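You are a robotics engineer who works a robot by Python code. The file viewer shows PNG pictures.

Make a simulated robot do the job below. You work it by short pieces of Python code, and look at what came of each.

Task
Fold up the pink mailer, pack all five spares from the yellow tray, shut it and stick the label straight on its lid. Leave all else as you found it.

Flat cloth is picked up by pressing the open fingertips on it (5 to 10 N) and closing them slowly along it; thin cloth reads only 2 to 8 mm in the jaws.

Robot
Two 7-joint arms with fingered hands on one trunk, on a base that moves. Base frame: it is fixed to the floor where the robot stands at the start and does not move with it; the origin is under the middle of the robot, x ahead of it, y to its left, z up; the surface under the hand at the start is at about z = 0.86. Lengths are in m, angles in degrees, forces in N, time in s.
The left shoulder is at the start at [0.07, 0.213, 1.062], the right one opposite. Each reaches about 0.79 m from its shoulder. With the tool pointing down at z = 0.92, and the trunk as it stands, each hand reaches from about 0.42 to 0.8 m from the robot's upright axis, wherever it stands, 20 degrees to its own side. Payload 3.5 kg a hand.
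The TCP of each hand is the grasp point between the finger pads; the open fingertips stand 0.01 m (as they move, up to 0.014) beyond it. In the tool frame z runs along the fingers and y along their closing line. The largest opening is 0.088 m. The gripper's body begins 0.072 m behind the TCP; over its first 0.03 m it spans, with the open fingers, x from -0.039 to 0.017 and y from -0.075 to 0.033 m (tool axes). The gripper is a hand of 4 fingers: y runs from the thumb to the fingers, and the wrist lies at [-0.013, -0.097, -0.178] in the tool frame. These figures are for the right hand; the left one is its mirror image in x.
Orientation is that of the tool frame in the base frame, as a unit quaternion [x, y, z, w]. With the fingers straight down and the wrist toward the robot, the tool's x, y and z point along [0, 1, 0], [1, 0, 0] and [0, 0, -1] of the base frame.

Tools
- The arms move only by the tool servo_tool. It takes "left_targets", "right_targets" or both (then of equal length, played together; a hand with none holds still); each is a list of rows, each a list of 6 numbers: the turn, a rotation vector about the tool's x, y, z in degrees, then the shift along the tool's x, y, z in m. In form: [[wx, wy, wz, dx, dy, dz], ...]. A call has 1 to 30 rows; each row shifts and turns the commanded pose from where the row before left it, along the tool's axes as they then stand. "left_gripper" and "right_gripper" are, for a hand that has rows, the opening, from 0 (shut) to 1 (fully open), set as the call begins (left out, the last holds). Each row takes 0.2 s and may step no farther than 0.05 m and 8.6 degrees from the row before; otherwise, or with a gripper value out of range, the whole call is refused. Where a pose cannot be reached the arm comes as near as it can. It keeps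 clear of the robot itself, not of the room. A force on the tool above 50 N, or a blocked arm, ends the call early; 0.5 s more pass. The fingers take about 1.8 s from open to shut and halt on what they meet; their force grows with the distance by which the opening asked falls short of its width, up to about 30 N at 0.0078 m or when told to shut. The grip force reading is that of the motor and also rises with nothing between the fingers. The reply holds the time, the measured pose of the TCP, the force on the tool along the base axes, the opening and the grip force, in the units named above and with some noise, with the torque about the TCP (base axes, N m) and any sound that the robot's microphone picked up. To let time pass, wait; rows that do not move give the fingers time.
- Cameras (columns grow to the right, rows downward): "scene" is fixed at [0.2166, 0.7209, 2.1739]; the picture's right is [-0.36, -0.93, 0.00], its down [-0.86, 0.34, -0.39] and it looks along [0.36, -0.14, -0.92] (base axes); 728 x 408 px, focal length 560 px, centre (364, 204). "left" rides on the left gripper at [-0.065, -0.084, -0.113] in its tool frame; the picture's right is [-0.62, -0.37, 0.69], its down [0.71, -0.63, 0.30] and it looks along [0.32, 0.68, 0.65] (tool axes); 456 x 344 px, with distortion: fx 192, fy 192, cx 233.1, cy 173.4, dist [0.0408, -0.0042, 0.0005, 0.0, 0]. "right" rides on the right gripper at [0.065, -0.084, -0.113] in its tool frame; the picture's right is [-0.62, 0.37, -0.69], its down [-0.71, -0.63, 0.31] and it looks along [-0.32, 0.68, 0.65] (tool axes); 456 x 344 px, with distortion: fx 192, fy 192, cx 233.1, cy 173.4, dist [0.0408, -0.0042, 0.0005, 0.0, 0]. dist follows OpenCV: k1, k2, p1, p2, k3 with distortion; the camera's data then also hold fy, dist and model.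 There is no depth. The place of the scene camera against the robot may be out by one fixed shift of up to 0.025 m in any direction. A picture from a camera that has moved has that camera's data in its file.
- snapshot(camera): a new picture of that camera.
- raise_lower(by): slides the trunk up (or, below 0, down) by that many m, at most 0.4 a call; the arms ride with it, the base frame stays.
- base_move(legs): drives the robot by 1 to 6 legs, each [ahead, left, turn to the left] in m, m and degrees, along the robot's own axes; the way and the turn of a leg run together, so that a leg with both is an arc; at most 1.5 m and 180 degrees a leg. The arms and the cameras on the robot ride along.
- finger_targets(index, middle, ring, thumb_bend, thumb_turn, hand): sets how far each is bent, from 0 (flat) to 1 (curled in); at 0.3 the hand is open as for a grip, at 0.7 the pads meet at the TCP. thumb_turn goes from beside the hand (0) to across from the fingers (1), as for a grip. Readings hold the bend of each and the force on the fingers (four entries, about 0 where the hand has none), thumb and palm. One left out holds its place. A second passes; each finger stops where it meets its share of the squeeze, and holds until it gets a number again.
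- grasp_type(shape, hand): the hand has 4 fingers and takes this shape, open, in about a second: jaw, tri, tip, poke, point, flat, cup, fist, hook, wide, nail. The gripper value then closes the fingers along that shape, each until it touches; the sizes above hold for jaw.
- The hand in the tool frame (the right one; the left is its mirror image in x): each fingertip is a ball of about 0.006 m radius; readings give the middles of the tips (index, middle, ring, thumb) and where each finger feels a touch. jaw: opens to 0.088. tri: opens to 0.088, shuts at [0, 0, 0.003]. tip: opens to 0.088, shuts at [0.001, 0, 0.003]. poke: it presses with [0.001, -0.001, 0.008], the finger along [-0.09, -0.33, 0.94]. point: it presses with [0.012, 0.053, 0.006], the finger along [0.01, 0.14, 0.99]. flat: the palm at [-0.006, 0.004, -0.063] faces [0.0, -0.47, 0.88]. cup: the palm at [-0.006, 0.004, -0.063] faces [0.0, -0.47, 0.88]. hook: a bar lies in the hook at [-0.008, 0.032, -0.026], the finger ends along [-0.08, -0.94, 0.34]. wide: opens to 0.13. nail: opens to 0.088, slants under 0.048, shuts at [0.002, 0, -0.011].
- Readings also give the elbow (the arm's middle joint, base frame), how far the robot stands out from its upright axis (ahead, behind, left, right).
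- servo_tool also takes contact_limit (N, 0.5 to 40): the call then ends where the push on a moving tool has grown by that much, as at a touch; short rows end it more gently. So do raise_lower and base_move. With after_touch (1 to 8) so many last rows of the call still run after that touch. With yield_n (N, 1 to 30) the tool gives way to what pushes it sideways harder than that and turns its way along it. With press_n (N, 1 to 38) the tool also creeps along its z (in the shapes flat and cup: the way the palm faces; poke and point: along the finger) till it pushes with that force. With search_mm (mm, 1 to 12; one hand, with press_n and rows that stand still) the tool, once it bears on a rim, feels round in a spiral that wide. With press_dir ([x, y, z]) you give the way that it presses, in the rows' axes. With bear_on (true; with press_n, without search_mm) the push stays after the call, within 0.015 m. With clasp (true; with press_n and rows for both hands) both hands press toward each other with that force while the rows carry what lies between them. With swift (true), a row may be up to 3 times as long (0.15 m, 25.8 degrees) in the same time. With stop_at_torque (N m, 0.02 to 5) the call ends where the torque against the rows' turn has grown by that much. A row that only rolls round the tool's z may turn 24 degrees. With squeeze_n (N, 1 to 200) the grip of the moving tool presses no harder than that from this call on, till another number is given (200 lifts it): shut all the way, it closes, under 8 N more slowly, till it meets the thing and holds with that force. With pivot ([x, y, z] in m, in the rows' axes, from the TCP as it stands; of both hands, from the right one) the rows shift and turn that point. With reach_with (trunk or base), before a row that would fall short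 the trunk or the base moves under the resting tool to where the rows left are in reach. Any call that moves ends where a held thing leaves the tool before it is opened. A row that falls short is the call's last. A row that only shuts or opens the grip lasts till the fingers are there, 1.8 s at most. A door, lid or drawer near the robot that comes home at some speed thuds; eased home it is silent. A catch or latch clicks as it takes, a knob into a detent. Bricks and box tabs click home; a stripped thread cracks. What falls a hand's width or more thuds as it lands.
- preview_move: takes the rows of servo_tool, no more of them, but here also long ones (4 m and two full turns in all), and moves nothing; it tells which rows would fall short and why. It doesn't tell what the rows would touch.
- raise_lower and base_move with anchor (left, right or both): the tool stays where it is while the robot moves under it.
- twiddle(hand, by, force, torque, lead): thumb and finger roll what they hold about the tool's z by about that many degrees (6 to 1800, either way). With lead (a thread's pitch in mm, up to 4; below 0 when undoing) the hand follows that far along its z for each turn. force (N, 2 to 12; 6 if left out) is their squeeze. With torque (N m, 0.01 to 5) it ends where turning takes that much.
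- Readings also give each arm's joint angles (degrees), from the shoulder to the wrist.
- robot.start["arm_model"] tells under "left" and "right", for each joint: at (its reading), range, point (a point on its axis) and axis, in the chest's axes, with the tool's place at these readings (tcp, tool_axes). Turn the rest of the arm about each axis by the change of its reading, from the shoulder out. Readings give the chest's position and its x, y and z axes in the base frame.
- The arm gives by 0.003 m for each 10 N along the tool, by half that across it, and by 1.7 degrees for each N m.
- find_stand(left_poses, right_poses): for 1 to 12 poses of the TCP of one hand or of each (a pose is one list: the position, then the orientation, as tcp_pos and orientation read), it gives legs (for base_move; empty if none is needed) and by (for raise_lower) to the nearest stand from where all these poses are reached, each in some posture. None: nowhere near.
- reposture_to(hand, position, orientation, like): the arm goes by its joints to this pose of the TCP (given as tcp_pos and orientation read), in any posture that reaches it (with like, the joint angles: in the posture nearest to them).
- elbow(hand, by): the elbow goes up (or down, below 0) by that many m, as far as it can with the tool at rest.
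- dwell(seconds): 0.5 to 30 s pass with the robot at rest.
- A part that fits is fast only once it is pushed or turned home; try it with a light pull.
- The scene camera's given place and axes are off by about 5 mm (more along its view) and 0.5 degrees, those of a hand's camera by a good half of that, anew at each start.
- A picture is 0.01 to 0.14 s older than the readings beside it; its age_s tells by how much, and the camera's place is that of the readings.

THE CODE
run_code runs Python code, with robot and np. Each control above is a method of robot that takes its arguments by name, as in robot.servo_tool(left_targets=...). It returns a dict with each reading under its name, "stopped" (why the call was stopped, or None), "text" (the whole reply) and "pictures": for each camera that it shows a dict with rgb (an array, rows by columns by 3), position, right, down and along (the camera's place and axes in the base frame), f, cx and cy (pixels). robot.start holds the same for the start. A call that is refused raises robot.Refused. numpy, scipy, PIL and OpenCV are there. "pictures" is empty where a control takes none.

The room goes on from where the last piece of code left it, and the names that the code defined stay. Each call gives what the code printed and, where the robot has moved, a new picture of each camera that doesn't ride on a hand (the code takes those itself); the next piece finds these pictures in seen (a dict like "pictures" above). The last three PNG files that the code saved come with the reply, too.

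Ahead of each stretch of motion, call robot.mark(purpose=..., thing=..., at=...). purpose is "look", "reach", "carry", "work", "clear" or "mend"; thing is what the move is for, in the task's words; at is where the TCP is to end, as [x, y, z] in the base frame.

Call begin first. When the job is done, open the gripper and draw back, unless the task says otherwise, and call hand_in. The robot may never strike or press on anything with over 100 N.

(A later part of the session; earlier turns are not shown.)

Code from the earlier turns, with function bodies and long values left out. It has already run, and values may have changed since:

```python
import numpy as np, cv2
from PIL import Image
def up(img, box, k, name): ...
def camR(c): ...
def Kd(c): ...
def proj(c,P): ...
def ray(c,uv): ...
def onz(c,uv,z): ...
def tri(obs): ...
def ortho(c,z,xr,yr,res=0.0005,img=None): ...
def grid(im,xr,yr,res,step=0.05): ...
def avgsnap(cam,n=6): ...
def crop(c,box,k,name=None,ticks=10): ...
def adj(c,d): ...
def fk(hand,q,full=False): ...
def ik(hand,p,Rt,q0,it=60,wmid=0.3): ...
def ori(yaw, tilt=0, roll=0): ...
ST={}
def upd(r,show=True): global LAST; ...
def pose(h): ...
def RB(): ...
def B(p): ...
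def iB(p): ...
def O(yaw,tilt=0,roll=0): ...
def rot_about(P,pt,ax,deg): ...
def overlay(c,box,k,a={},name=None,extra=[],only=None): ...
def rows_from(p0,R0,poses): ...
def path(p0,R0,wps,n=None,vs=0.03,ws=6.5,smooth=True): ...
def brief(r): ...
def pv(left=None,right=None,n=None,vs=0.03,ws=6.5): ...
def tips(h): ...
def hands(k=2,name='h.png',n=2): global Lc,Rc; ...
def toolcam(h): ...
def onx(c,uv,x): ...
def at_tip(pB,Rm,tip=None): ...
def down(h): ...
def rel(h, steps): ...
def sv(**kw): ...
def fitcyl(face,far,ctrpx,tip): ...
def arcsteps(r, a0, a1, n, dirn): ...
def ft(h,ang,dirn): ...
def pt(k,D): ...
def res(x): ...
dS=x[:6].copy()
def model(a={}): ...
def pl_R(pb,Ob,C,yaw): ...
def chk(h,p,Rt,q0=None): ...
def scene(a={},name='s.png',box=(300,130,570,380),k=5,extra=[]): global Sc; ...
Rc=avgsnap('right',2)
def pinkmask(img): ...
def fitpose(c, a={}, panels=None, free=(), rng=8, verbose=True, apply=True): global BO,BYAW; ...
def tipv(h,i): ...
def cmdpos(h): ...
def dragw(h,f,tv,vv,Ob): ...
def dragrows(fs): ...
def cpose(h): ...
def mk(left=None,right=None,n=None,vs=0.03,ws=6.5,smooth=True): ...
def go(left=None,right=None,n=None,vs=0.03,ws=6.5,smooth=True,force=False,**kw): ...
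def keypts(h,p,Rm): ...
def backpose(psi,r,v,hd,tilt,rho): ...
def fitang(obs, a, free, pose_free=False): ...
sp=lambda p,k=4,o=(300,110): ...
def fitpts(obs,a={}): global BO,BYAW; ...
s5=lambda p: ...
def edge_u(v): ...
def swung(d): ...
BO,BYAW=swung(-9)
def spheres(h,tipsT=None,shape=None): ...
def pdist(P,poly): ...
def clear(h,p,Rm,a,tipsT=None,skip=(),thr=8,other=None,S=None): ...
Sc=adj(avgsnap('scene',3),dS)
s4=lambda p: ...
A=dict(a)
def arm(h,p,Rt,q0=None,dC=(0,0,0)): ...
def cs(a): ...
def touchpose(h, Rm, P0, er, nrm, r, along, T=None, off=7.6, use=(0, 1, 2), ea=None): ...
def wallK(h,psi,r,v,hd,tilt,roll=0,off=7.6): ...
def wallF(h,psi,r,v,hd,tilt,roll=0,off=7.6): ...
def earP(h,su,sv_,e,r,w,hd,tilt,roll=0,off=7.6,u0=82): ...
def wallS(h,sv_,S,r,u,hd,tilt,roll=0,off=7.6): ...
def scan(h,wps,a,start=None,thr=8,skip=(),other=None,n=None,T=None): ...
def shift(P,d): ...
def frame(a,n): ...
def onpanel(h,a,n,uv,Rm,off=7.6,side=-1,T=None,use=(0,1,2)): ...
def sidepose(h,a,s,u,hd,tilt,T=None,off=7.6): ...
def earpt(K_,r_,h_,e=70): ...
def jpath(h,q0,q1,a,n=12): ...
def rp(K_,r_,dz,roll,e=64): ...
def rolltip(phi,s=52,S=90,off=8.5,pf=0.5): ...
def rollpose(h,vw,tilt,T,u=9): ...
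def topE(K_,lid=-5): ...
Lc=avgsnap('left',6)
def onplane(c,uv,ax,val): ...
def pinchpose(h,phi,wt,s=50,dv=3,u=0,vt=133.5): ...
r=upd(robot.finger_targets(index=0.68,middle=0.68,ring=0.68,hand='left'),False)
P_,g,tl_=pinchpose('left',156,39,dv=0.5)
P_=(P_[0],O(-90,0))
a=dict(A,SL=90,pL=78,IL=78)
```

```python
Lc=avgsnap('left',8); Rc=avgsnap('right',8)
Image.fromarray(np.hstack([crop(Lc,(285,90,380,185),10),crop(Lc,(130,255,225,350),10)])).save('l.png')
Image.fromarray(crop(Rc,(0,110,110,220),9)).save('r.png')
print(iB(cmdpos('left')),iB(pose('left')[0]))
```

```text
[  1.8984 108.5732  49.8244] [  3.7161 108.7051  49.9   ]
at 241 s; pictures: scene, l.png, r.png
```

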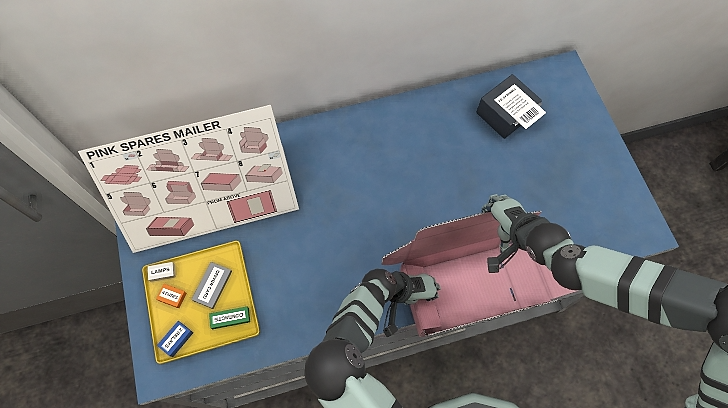

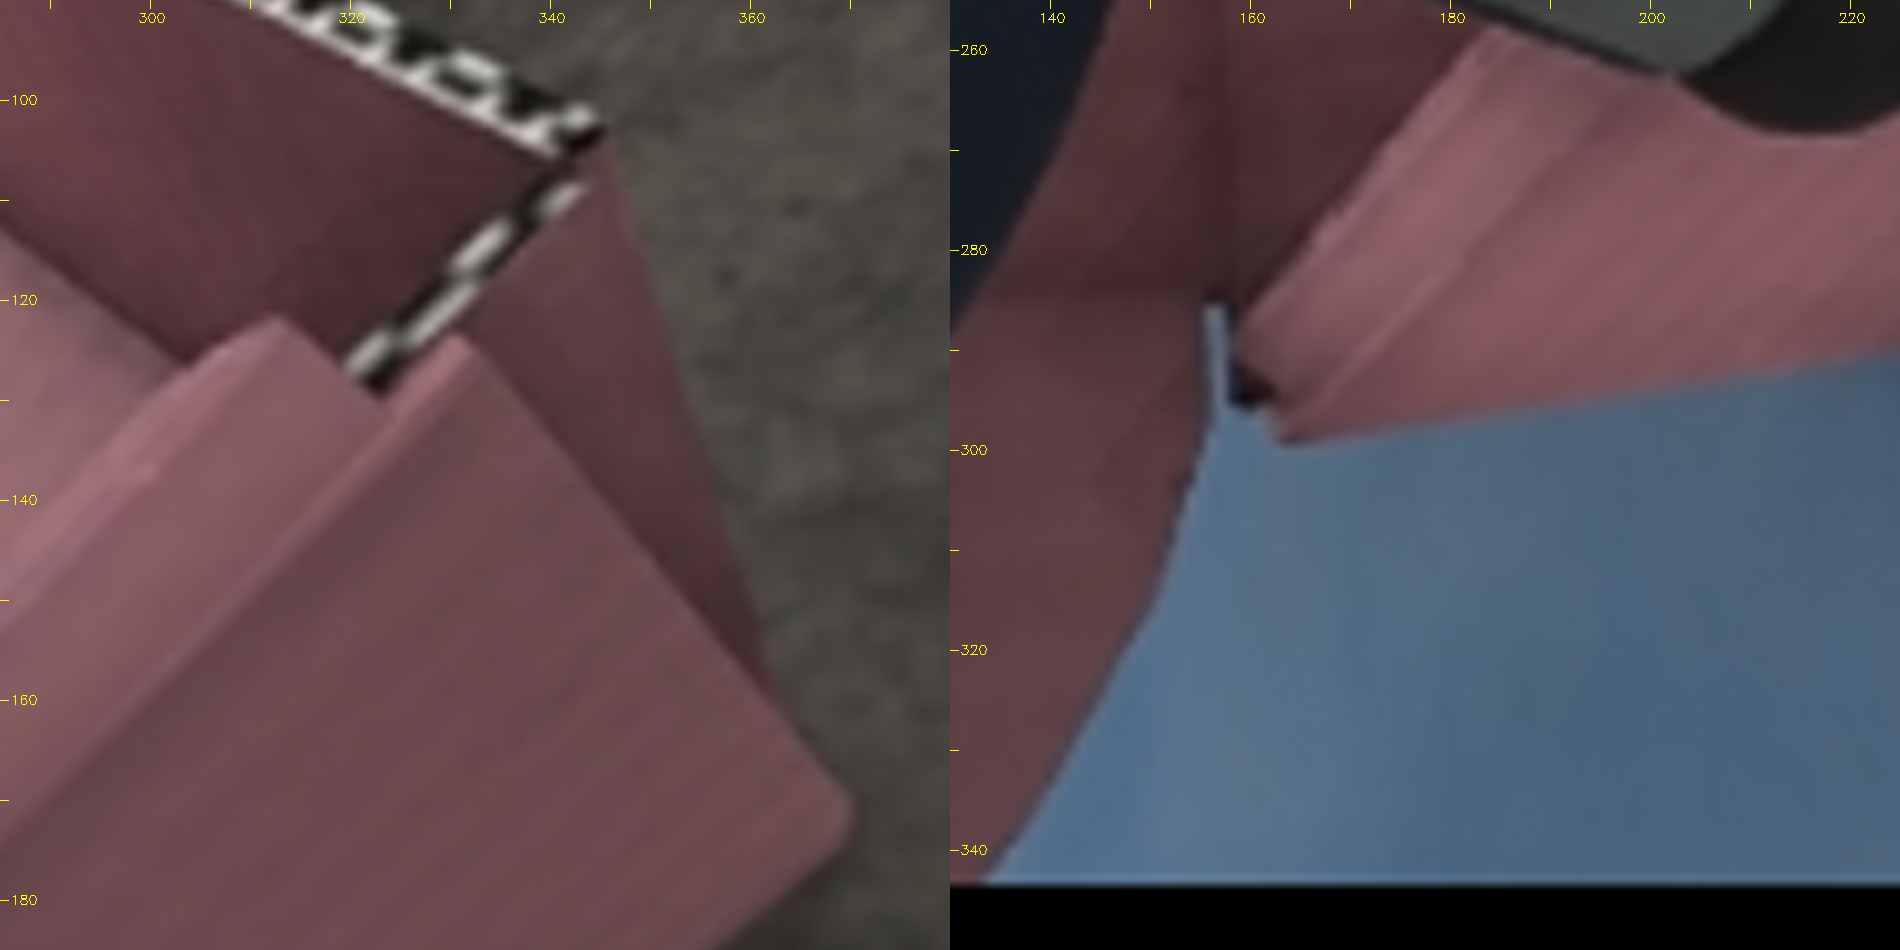

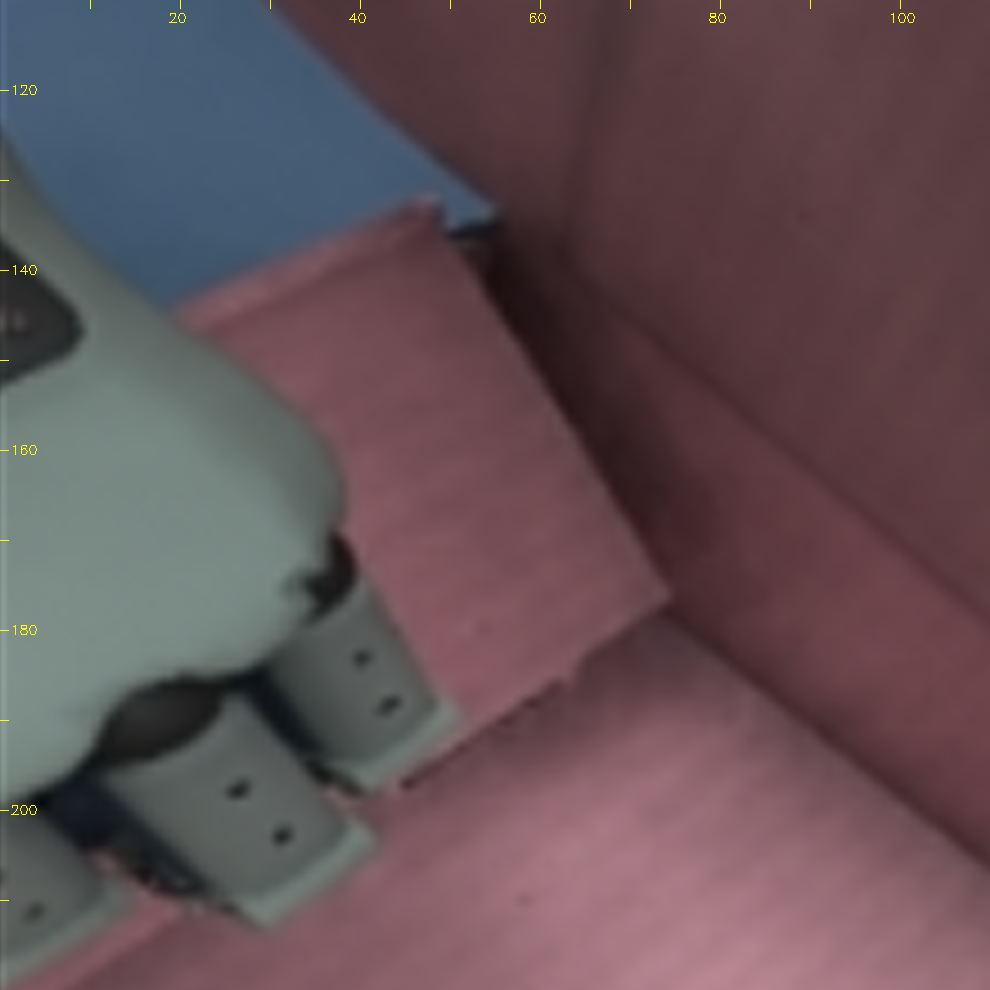

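```python
P_=(B([1.5,122.5,46]),O(-90,0))
robot.mark(purpose='work',thing='pink mailer left inner wall (press it out against the ears)',at=[float(x) for x in P_[0]])
p0,R0_=cpose('left'); rows=rows_from(p0,R0_,path(p0,R0_,[P_],5,smooth=False))+[[0]*6]*2
r=sv(left_targets=rows,left_gripper=0.0)
print(np.round(tips('left')),ST['left_bend'],ST.get('left_touch'))
a=dict(A,SL=90,pL=88,IL=88); hands()
Image.fromarray(np.hstack([overlay(Lc,(0,0,456,344),2,a),overlay(Rc,(0,0,456,344),2,a)])).save('h.png'); scene(a)
Image.fromarray(np.hstack([crop(Rc,(0,110,120,230),8),crop(Lc,(260,60,420,252),5)])).save('l.png')
```

```text
t 242.5 stopped: None
  left B [  2.3 115.6  50.3] F(box) [-0.6 -7.6  9.7] w 0.0248 g 30.0 ff [15.9, 10.9, 4.7, 0.0, 24.4, 0.0] q [ 112.   27.   26.   94.   -2.  -29. -102.]
  right B [ 48.2 -43.1 282.5] F(box) [-0.1  1.1 -0.2] w 0.0784 g 0.1 ff [0.1, 0.0, 0.1, 0.1, 0.0, 0.0] q [154.  -3.  35. 106.  30. -13.  13.]
  > left joints allow a turn about the tool's z of: [120.0, -160.0]
[[ -4.  96.  48.]
 [ 12.  93.  46.]
 [ 26.  96.  50.]
 [  3. 136.  48.]] [0.58, 0.55, 0.59, 0.56, 1.0] [[-0.007, 0.0184, 0.0075], [0.0118, 0.0212, 0.0102], [0.0258, 0.0167, 0.0054], [-0.0001, -0.0158, 0.0023]]
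at 243 s; pictures: scene, h.png, s.png, l.png
```

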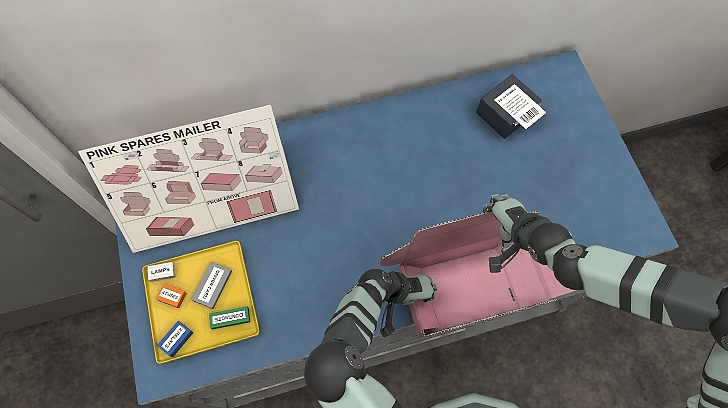

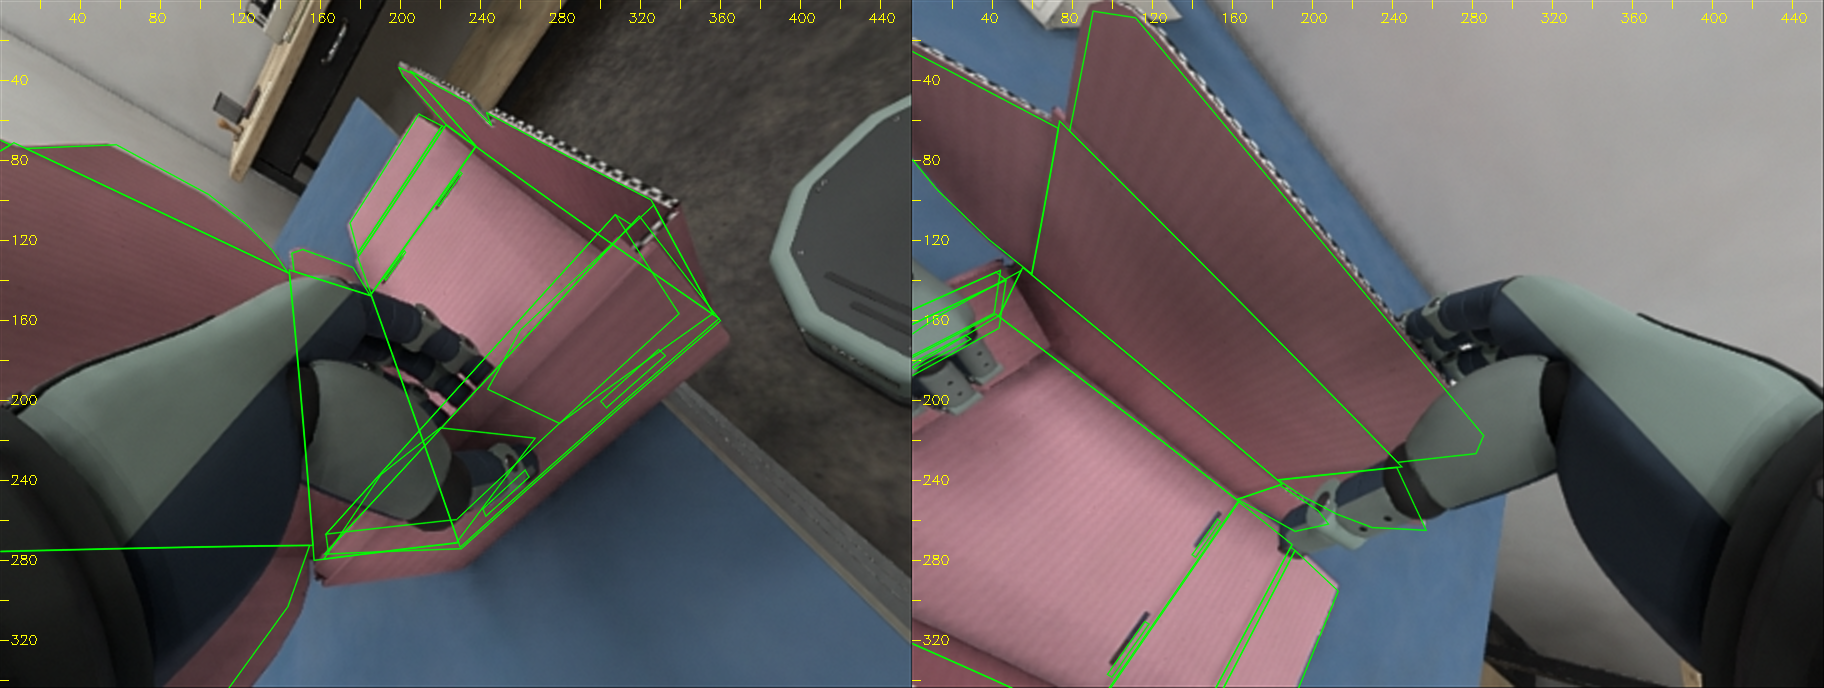

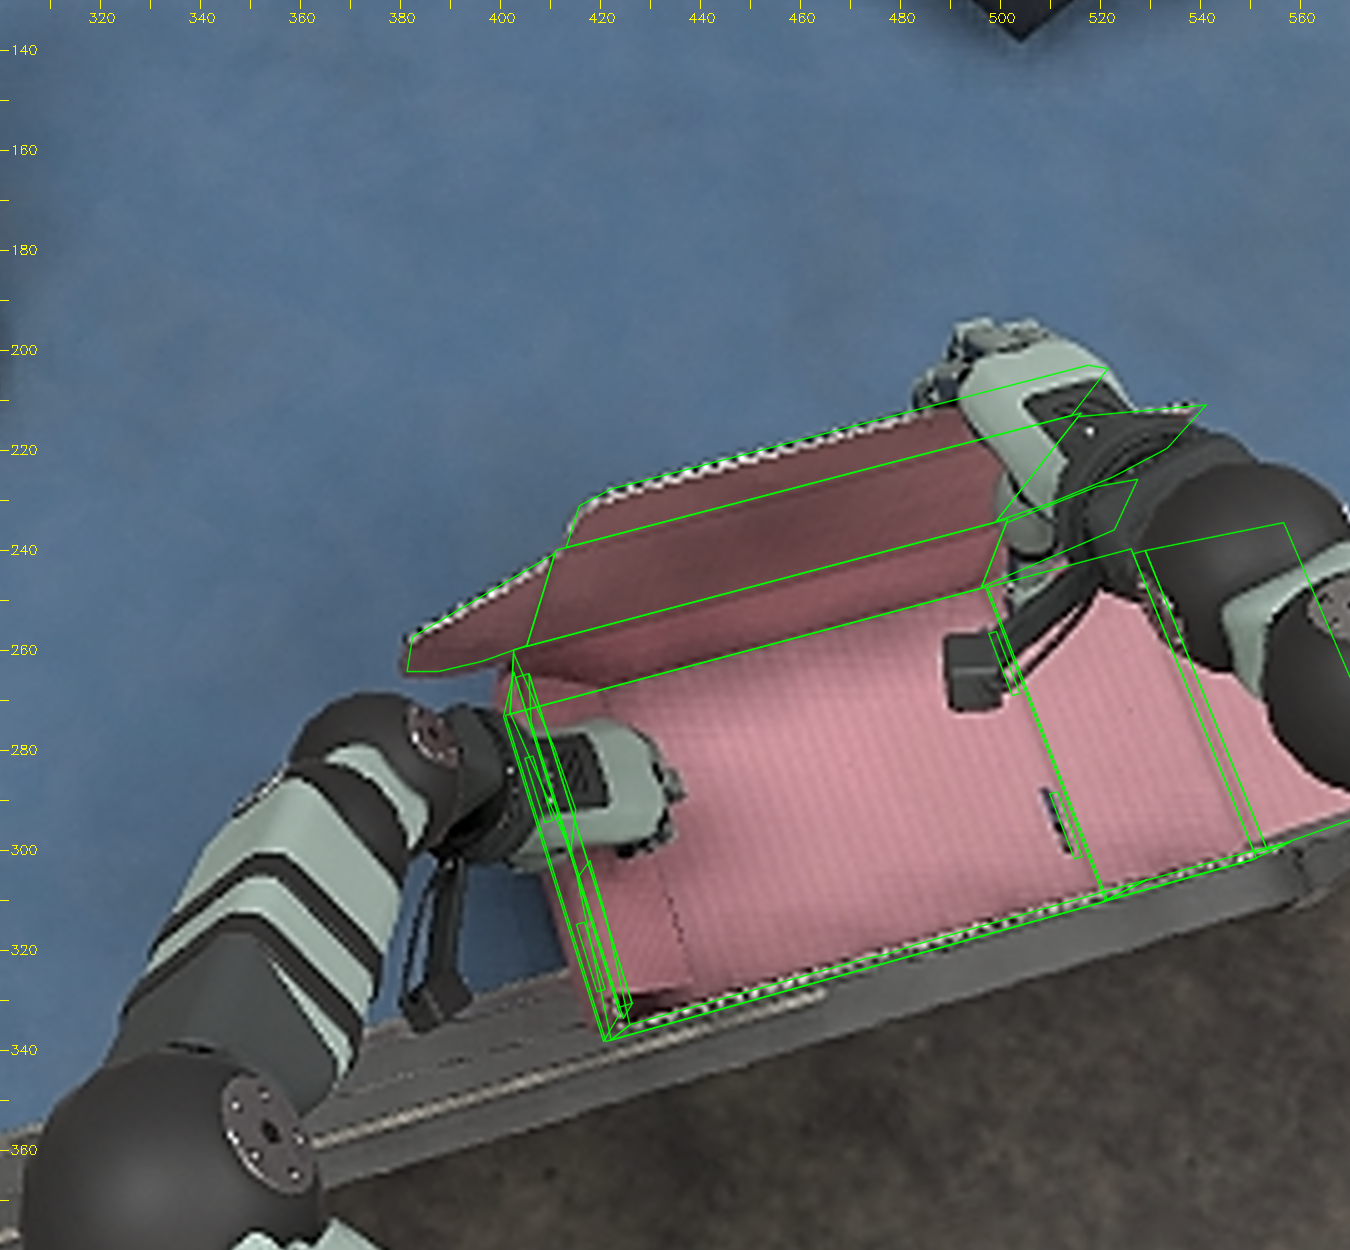

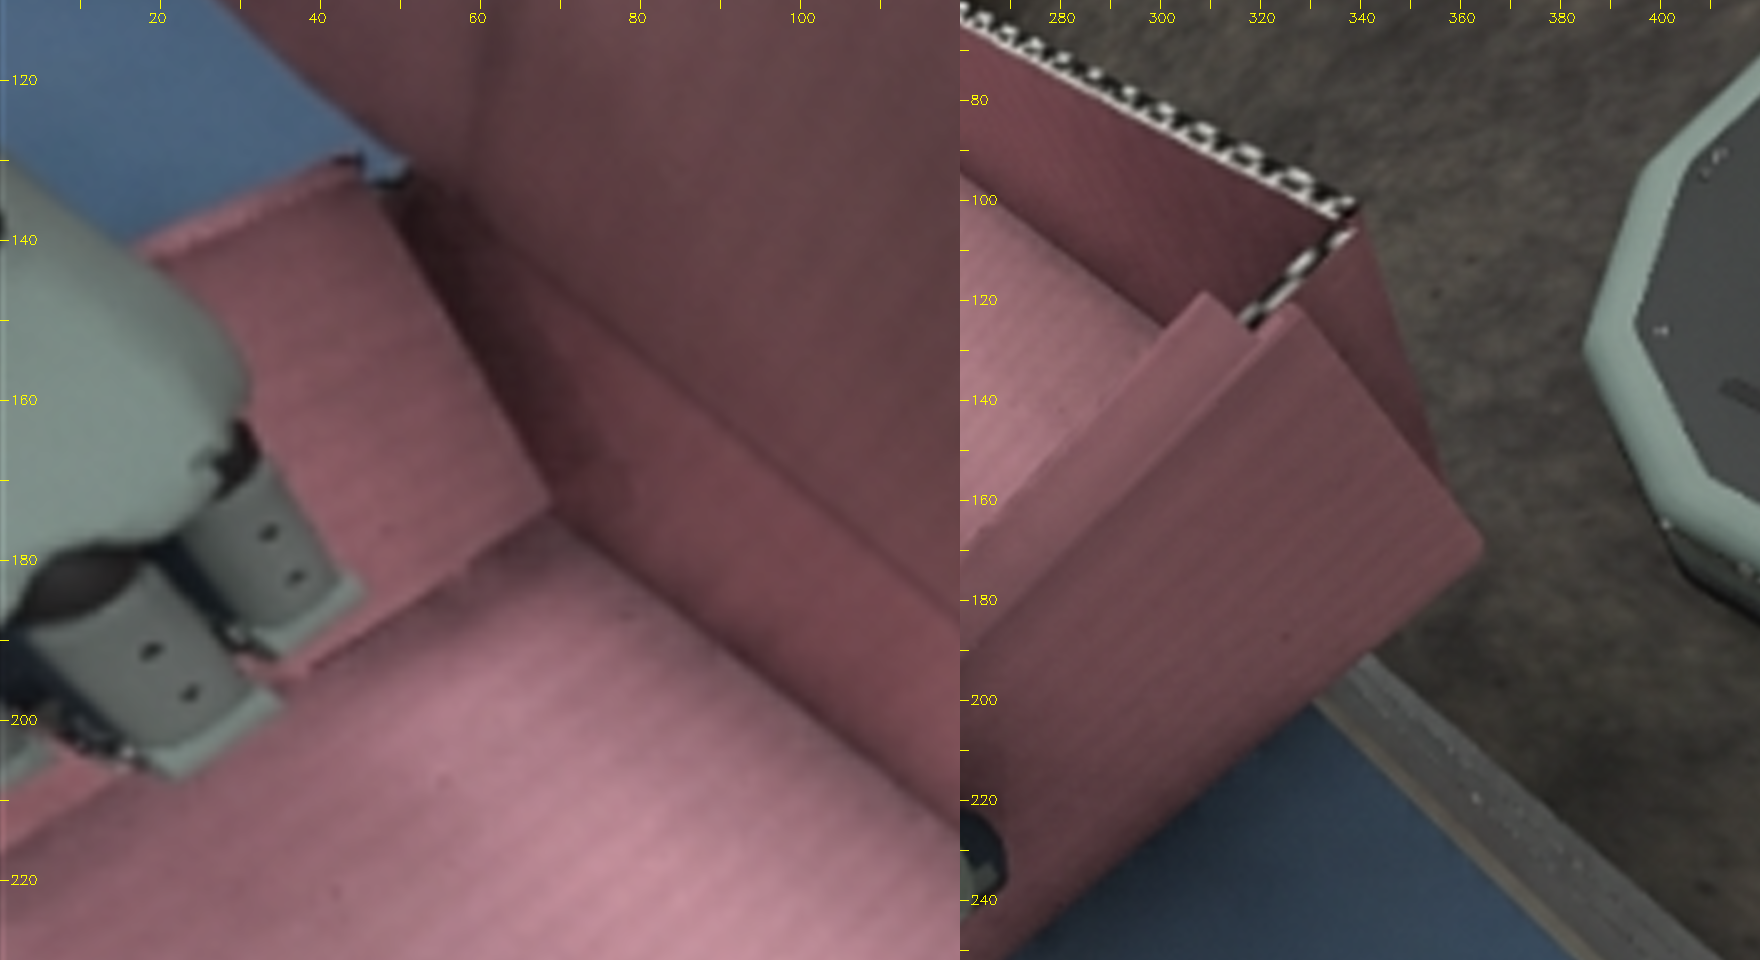

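```python
Lc=avgsnap('left',8); Rc=avgsnap('right',8); Sc=adj(avgsnap('scene',6),dS)
Image.fromarray(np.hstack([crop(Lc,(285,90,380,185),10),crop(Lc,(130,255,225,350),10)])).save('l.png')
for nm,uv,val in (('outer top front',(327.5,121.5),131),('outer bot front',(364.5,167.5),131.5),('F top outer',(340,102),129),('ear top hinge',(338.5,107),129),('ear top at spine',(319,126),129),('F low',(356,155),129),('outer top rear',(163,292.5),131),('outer bot rear',(234,283),131.5)):
    print(nm,np.round(onplane(Lc,uv,1,val),1))
p,res=tri([(Rc,(68.5,172.5)),(Sc,(421.5,267.5))]); print('inner rear corner',np.round(iB(p),1),res)
```

```text
outer top front [-79.  131.   69.9]
outer bot front [-79.1 131.5  -2.6]
F top outer [-89.4 129.   71.3]
ear top hinge [-87.6 129.   69.3]
ear top at spine [-74.9 129.   69.8]
F low [-80.4 129.   16.6]
outer top rear [ 95.6 131.   68.2]
outer bot rear [ 88.6 131.5  -9.3]
inner rear corner [72.5 79.6 42.2] [array([-1.2,  0.6]), array([-0.1, -0.6])]
at 243 s; pictures: l.png
```

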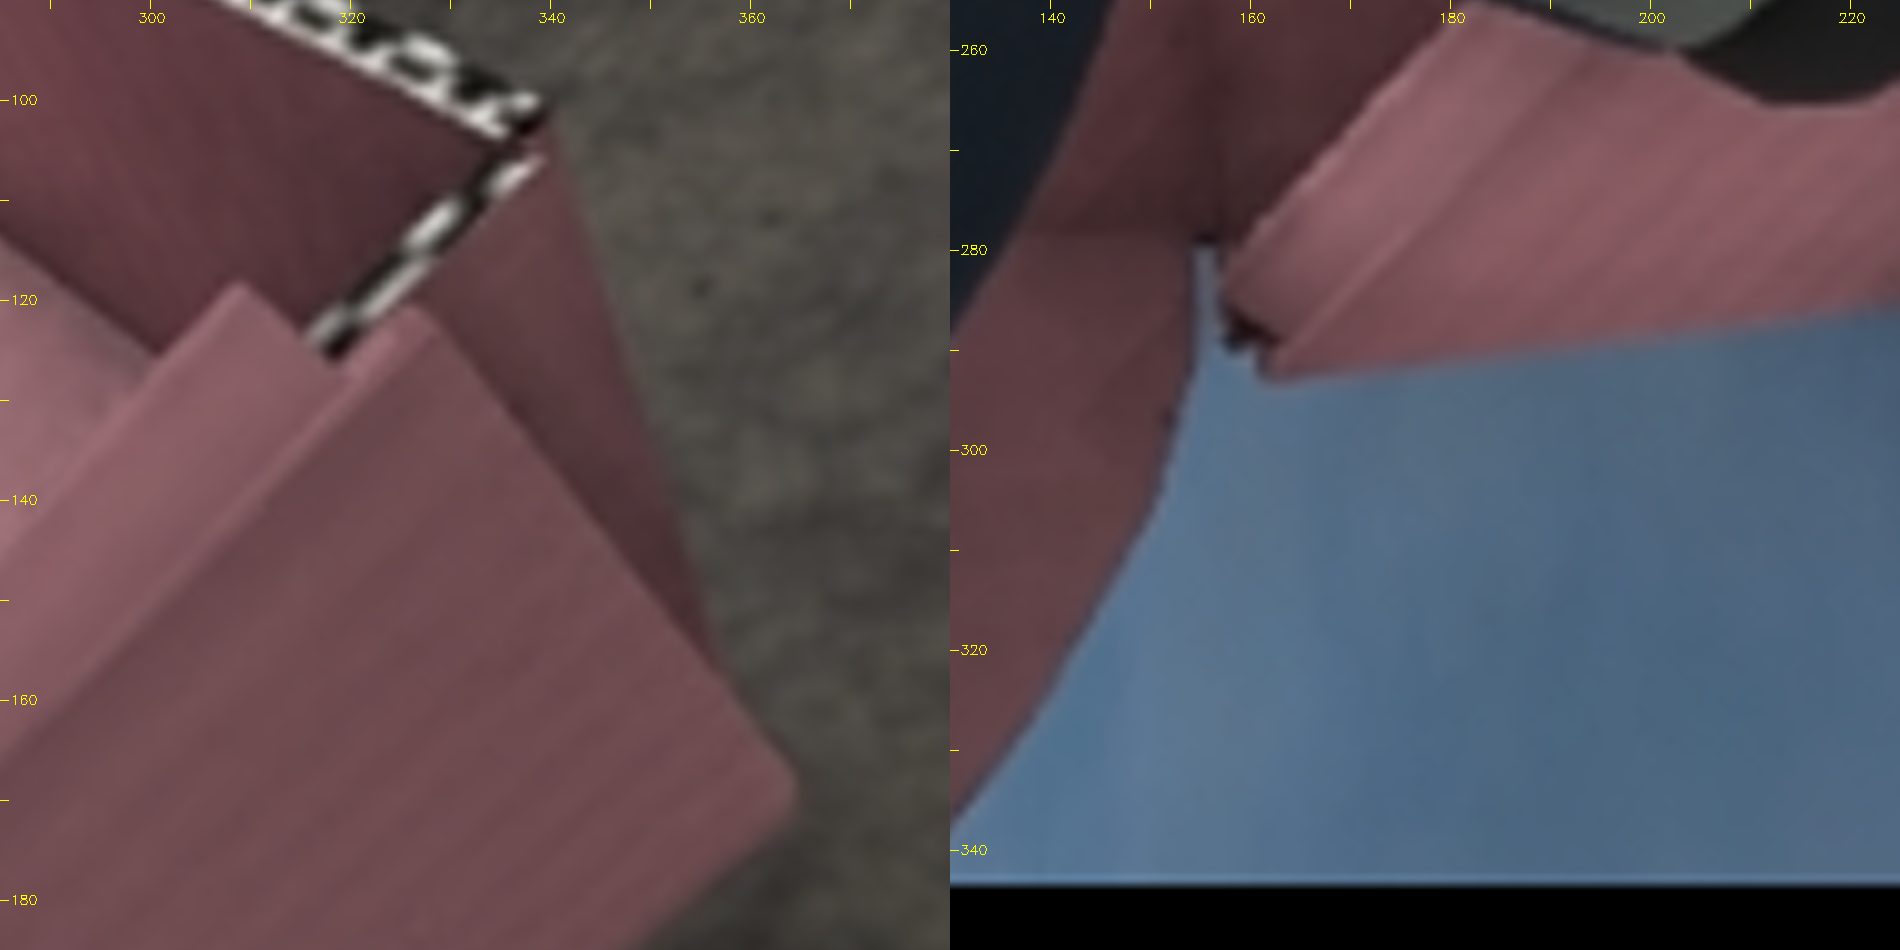

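```python
Sc=adj(avgsnap('scene',4),dS)
a=fitpose(Sc,dict(A,K=82,lid=10,SL=90,pL=50,IL=97,F=84),panels=('SR','IR','pR','SL'),rng=4,apply=False)
P_,g,tl_=pinchpose('left',105,50,dv=5.5); print(np.round(iB(P_[0])),g,tl_)
robot.mark(purpose='mend',thing='pink mailer left inner wall (free the ears)',at=[float(x) for x in P_[0]])
pr,Rr=cpose('right'); pl,Rl=cpose('left')
rl=rows_from(pl,Rl,path(pl,Rl,[P_],5,smooth=False)+[P_]*3)
rr=rows_from(pr,Rr,[(pr+RB()@np.array([-0.03*t,0,0]),Rr) for t in (0,0,0,0.1,0.35,0.6,0.85,1)])
print(robot.preview_move(left_targets=rl,right_targets=rr)['text'][:40])
sv(left_targets=rl,right_targets=rr,left_gripper=g)
print(np.round(tips('left')),ST.get('left_touch'))
a=dict(A,K=90,lid=8,SL=88,pL=40,IL=65); hands()
Image.fromarray(np.hstack([overlay(Lc,(0,0,456,344),2,a),overlay(Rc,(0,0,456,344),2,a)])).save('h.png'); scene(a)
Image.fromarray(np.hstack([crop(Rc,(0,110,120,230),8),crop(Lc,(260,60,420,252),5)])).save('l.png')
```

```text
fit [0.9 7.1 2.5] n 12 med 0.15
[  0. 109.  65.] 0.4033995849609734 21.556846772050328
every row is in reach
left fingertips at
t 245.3 stopped: None
  left B [ -0.1 108.6  64.8] F(box) [-0.8  0.8 -0.2] w 0.0477 g 1.0 ff [0.4, 0.2, 0.2, 0.0, 0.8, 0.1] q [ 104.   38.   32.   91.  -16.  -37. -104.]
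  right B [ 19.9 -40.6 282.9] F(box) [ 0.8  0.7 -0.7] w 0.0784 g 0.1 ff [0.2, 0.0, 0.0, 0.0, 0.0, 0.0] q [158.  -2.  38. 113.  31. -12.  17.]
  > left joints allow a turn about the tool's z of: [130.0, -330.0]
  > right joints allow a turn about the tool's z of: [30.0, -230.0]
[[ -5.  80.  73.]
 [ 10.  79.  73.]
 [ 24.  83.  75.]
 [ -1. 136.  53.]] [[-0.005, 0.0274, 0.0068], None, None, [0.0002, -0.0235, 0.0042]]
at 245 s; pictures: scene, h.png, s.png, l.png
```

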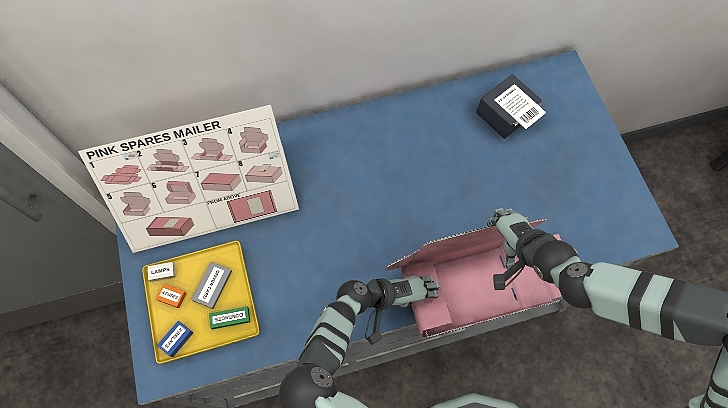

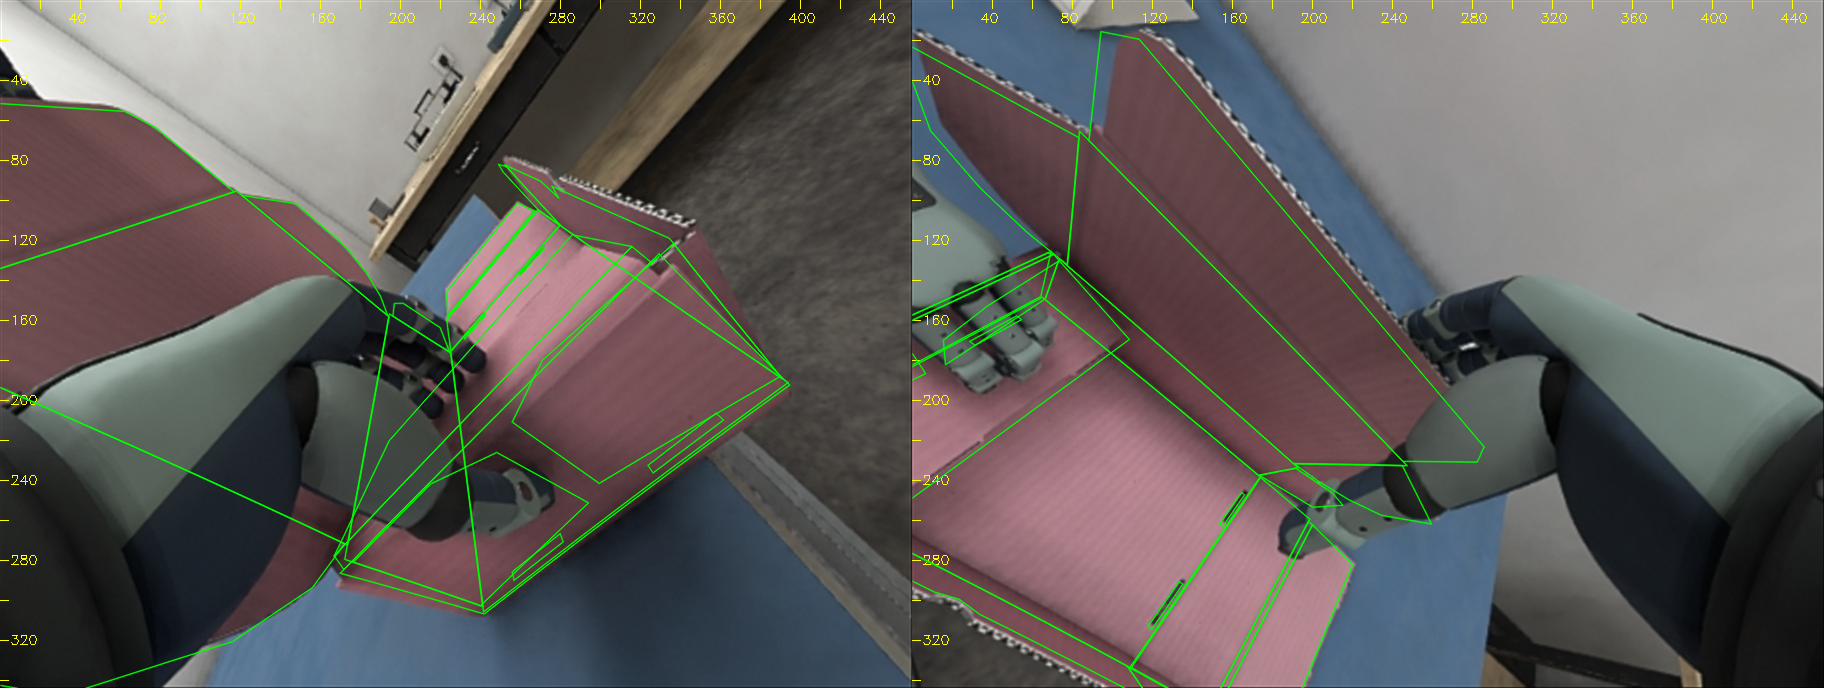

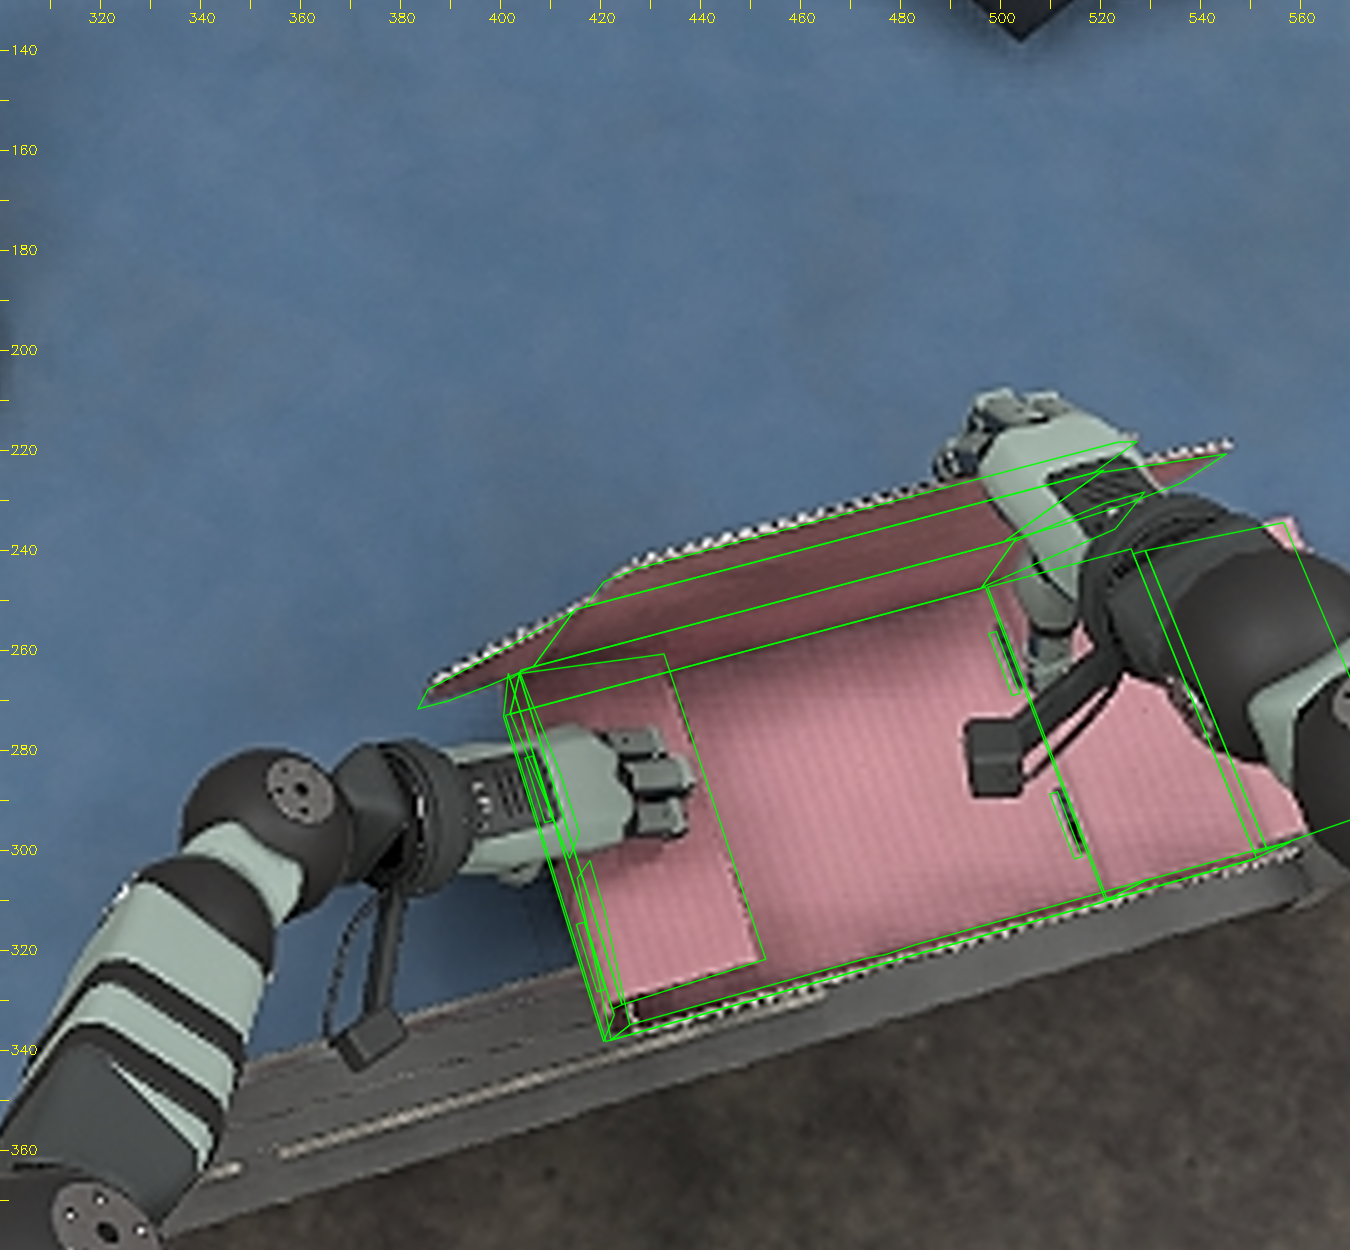

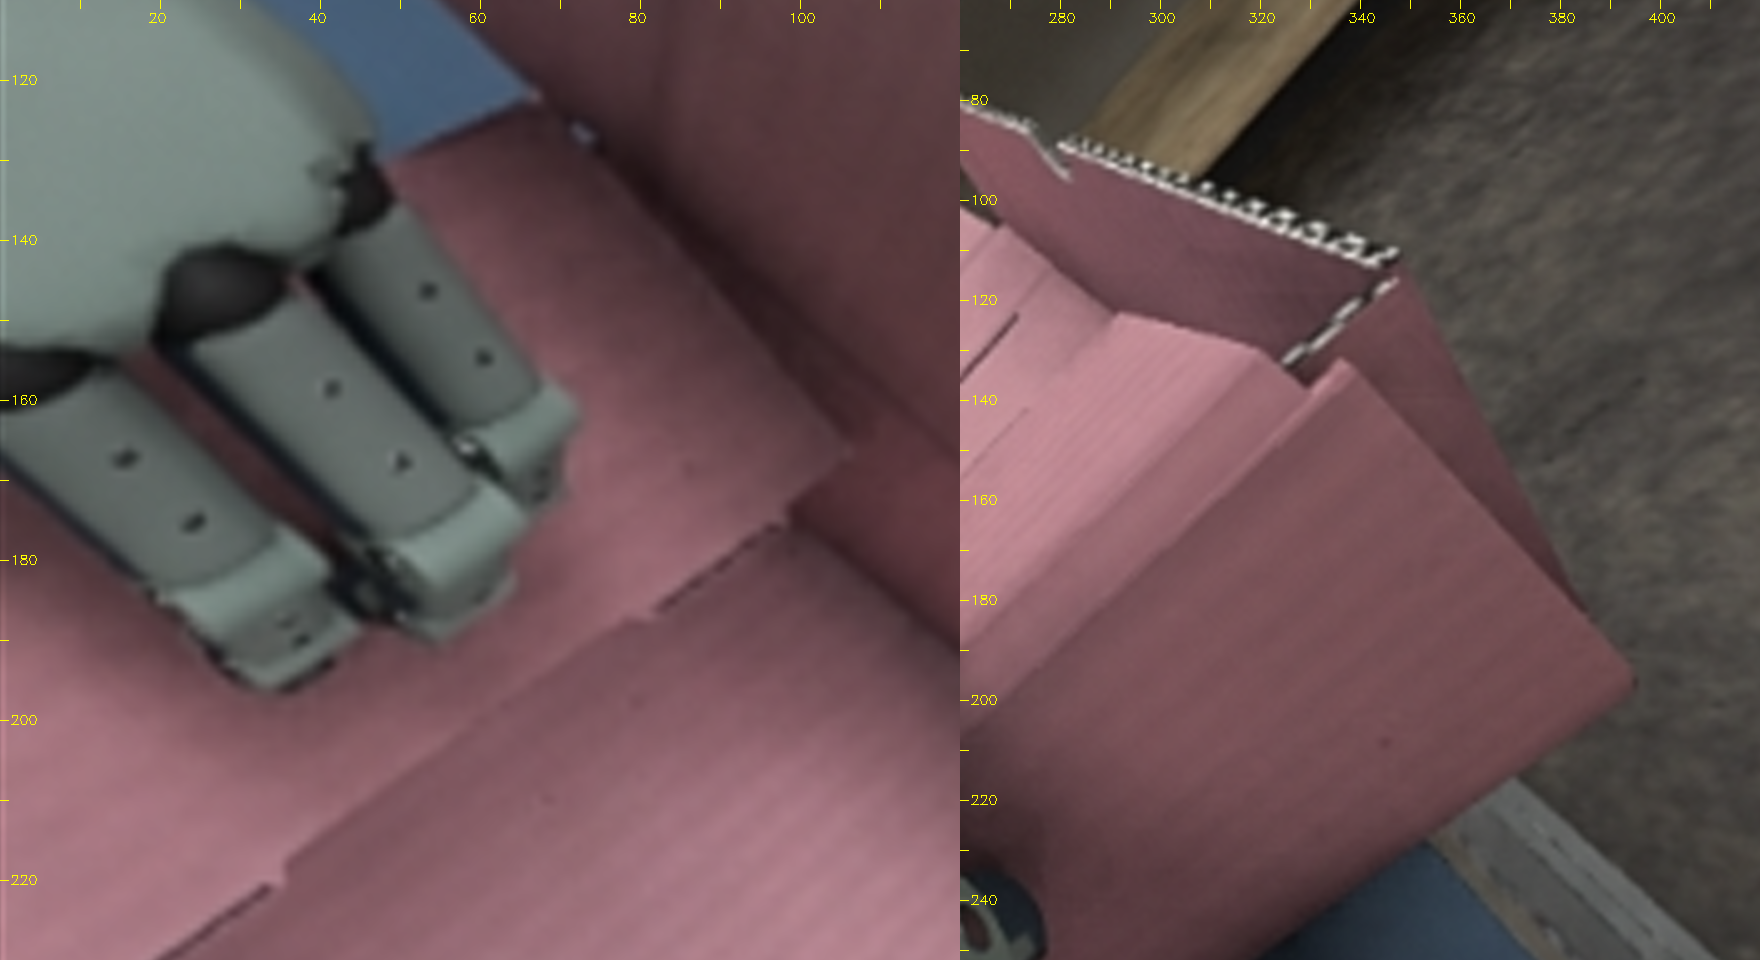

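```python
BO=BO+RB()@np.array([0,-0.0025,0])
A.update(K=89,lid=8,F=83)
w1=[(B([0,109,58]),O(-90,14)),(B([0,107.5,52]),O(-90,8)),(B([0,104.5,51]),O(-90,7))]
robot.mark(purpose='work',thing='pink mailer left inner wall',at=[float(x) for x in w1[-1][0]])
pl,Rl=cpose('left'); rl=rows_from(pl,Rl,[path(pl,Rl,w1[:1],2,smooth=False)[0]]+w1+[w1[-1]])
sv(left_targets=rl,left_gripper=0.335)
print(np.round(tips('left')),ST.get('left_touch'))
a=dict(A,SL=90,pL=55,IL=73); hands()
Image.fromarray(np.hstack([overlay(Lc,(0,0,456,344),2,a),overlay(Rc,(0,0,456,344),2,a)])).save('h.png'); scene(a)
Image.fromarray(np.hstack([crop(Rc,(0,90,120,210),8),crop(Lc,(260,60,420,252),5)])).save('l.png')
```

```text
t 246.8 stopped: None
  left B [  1.4 104.7  59.2] F(box) [-1.8  4.  13.3] w 0.0452 g 4.5 ff [3.5, 4.2, 3.2, 0.0, 4.6, 0.1] q [ 110.   30.   28.   95.   -8.  -29. -102.]
  right B [ 18.  -37.  283.6] F(box) [1.7 0.2 1. ] w 0.0793 g 0.1 ff [1.8, 0.4, 0.0, 0.0, 0.0, 0.1] q [158.  -2.  37. 113.  31. -12.  17.]
  > left joints allow a turn about the tool's z of: [120.0, -150.0]
[[ -4.  78.  60.]
 [ 11.  76.  60.]
 [ 24.  80.  63.]
 [  2. 134.  53.]] [[-0.0058, 0.0266, 0.0081], [0.0097, 0.028, 0.0102], [0.026, 0.0243, 0.0071], [0.0004, -0.0248, 0.0033]]
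at 247 s; pictures: scene, h.png, s.png, l.png
```

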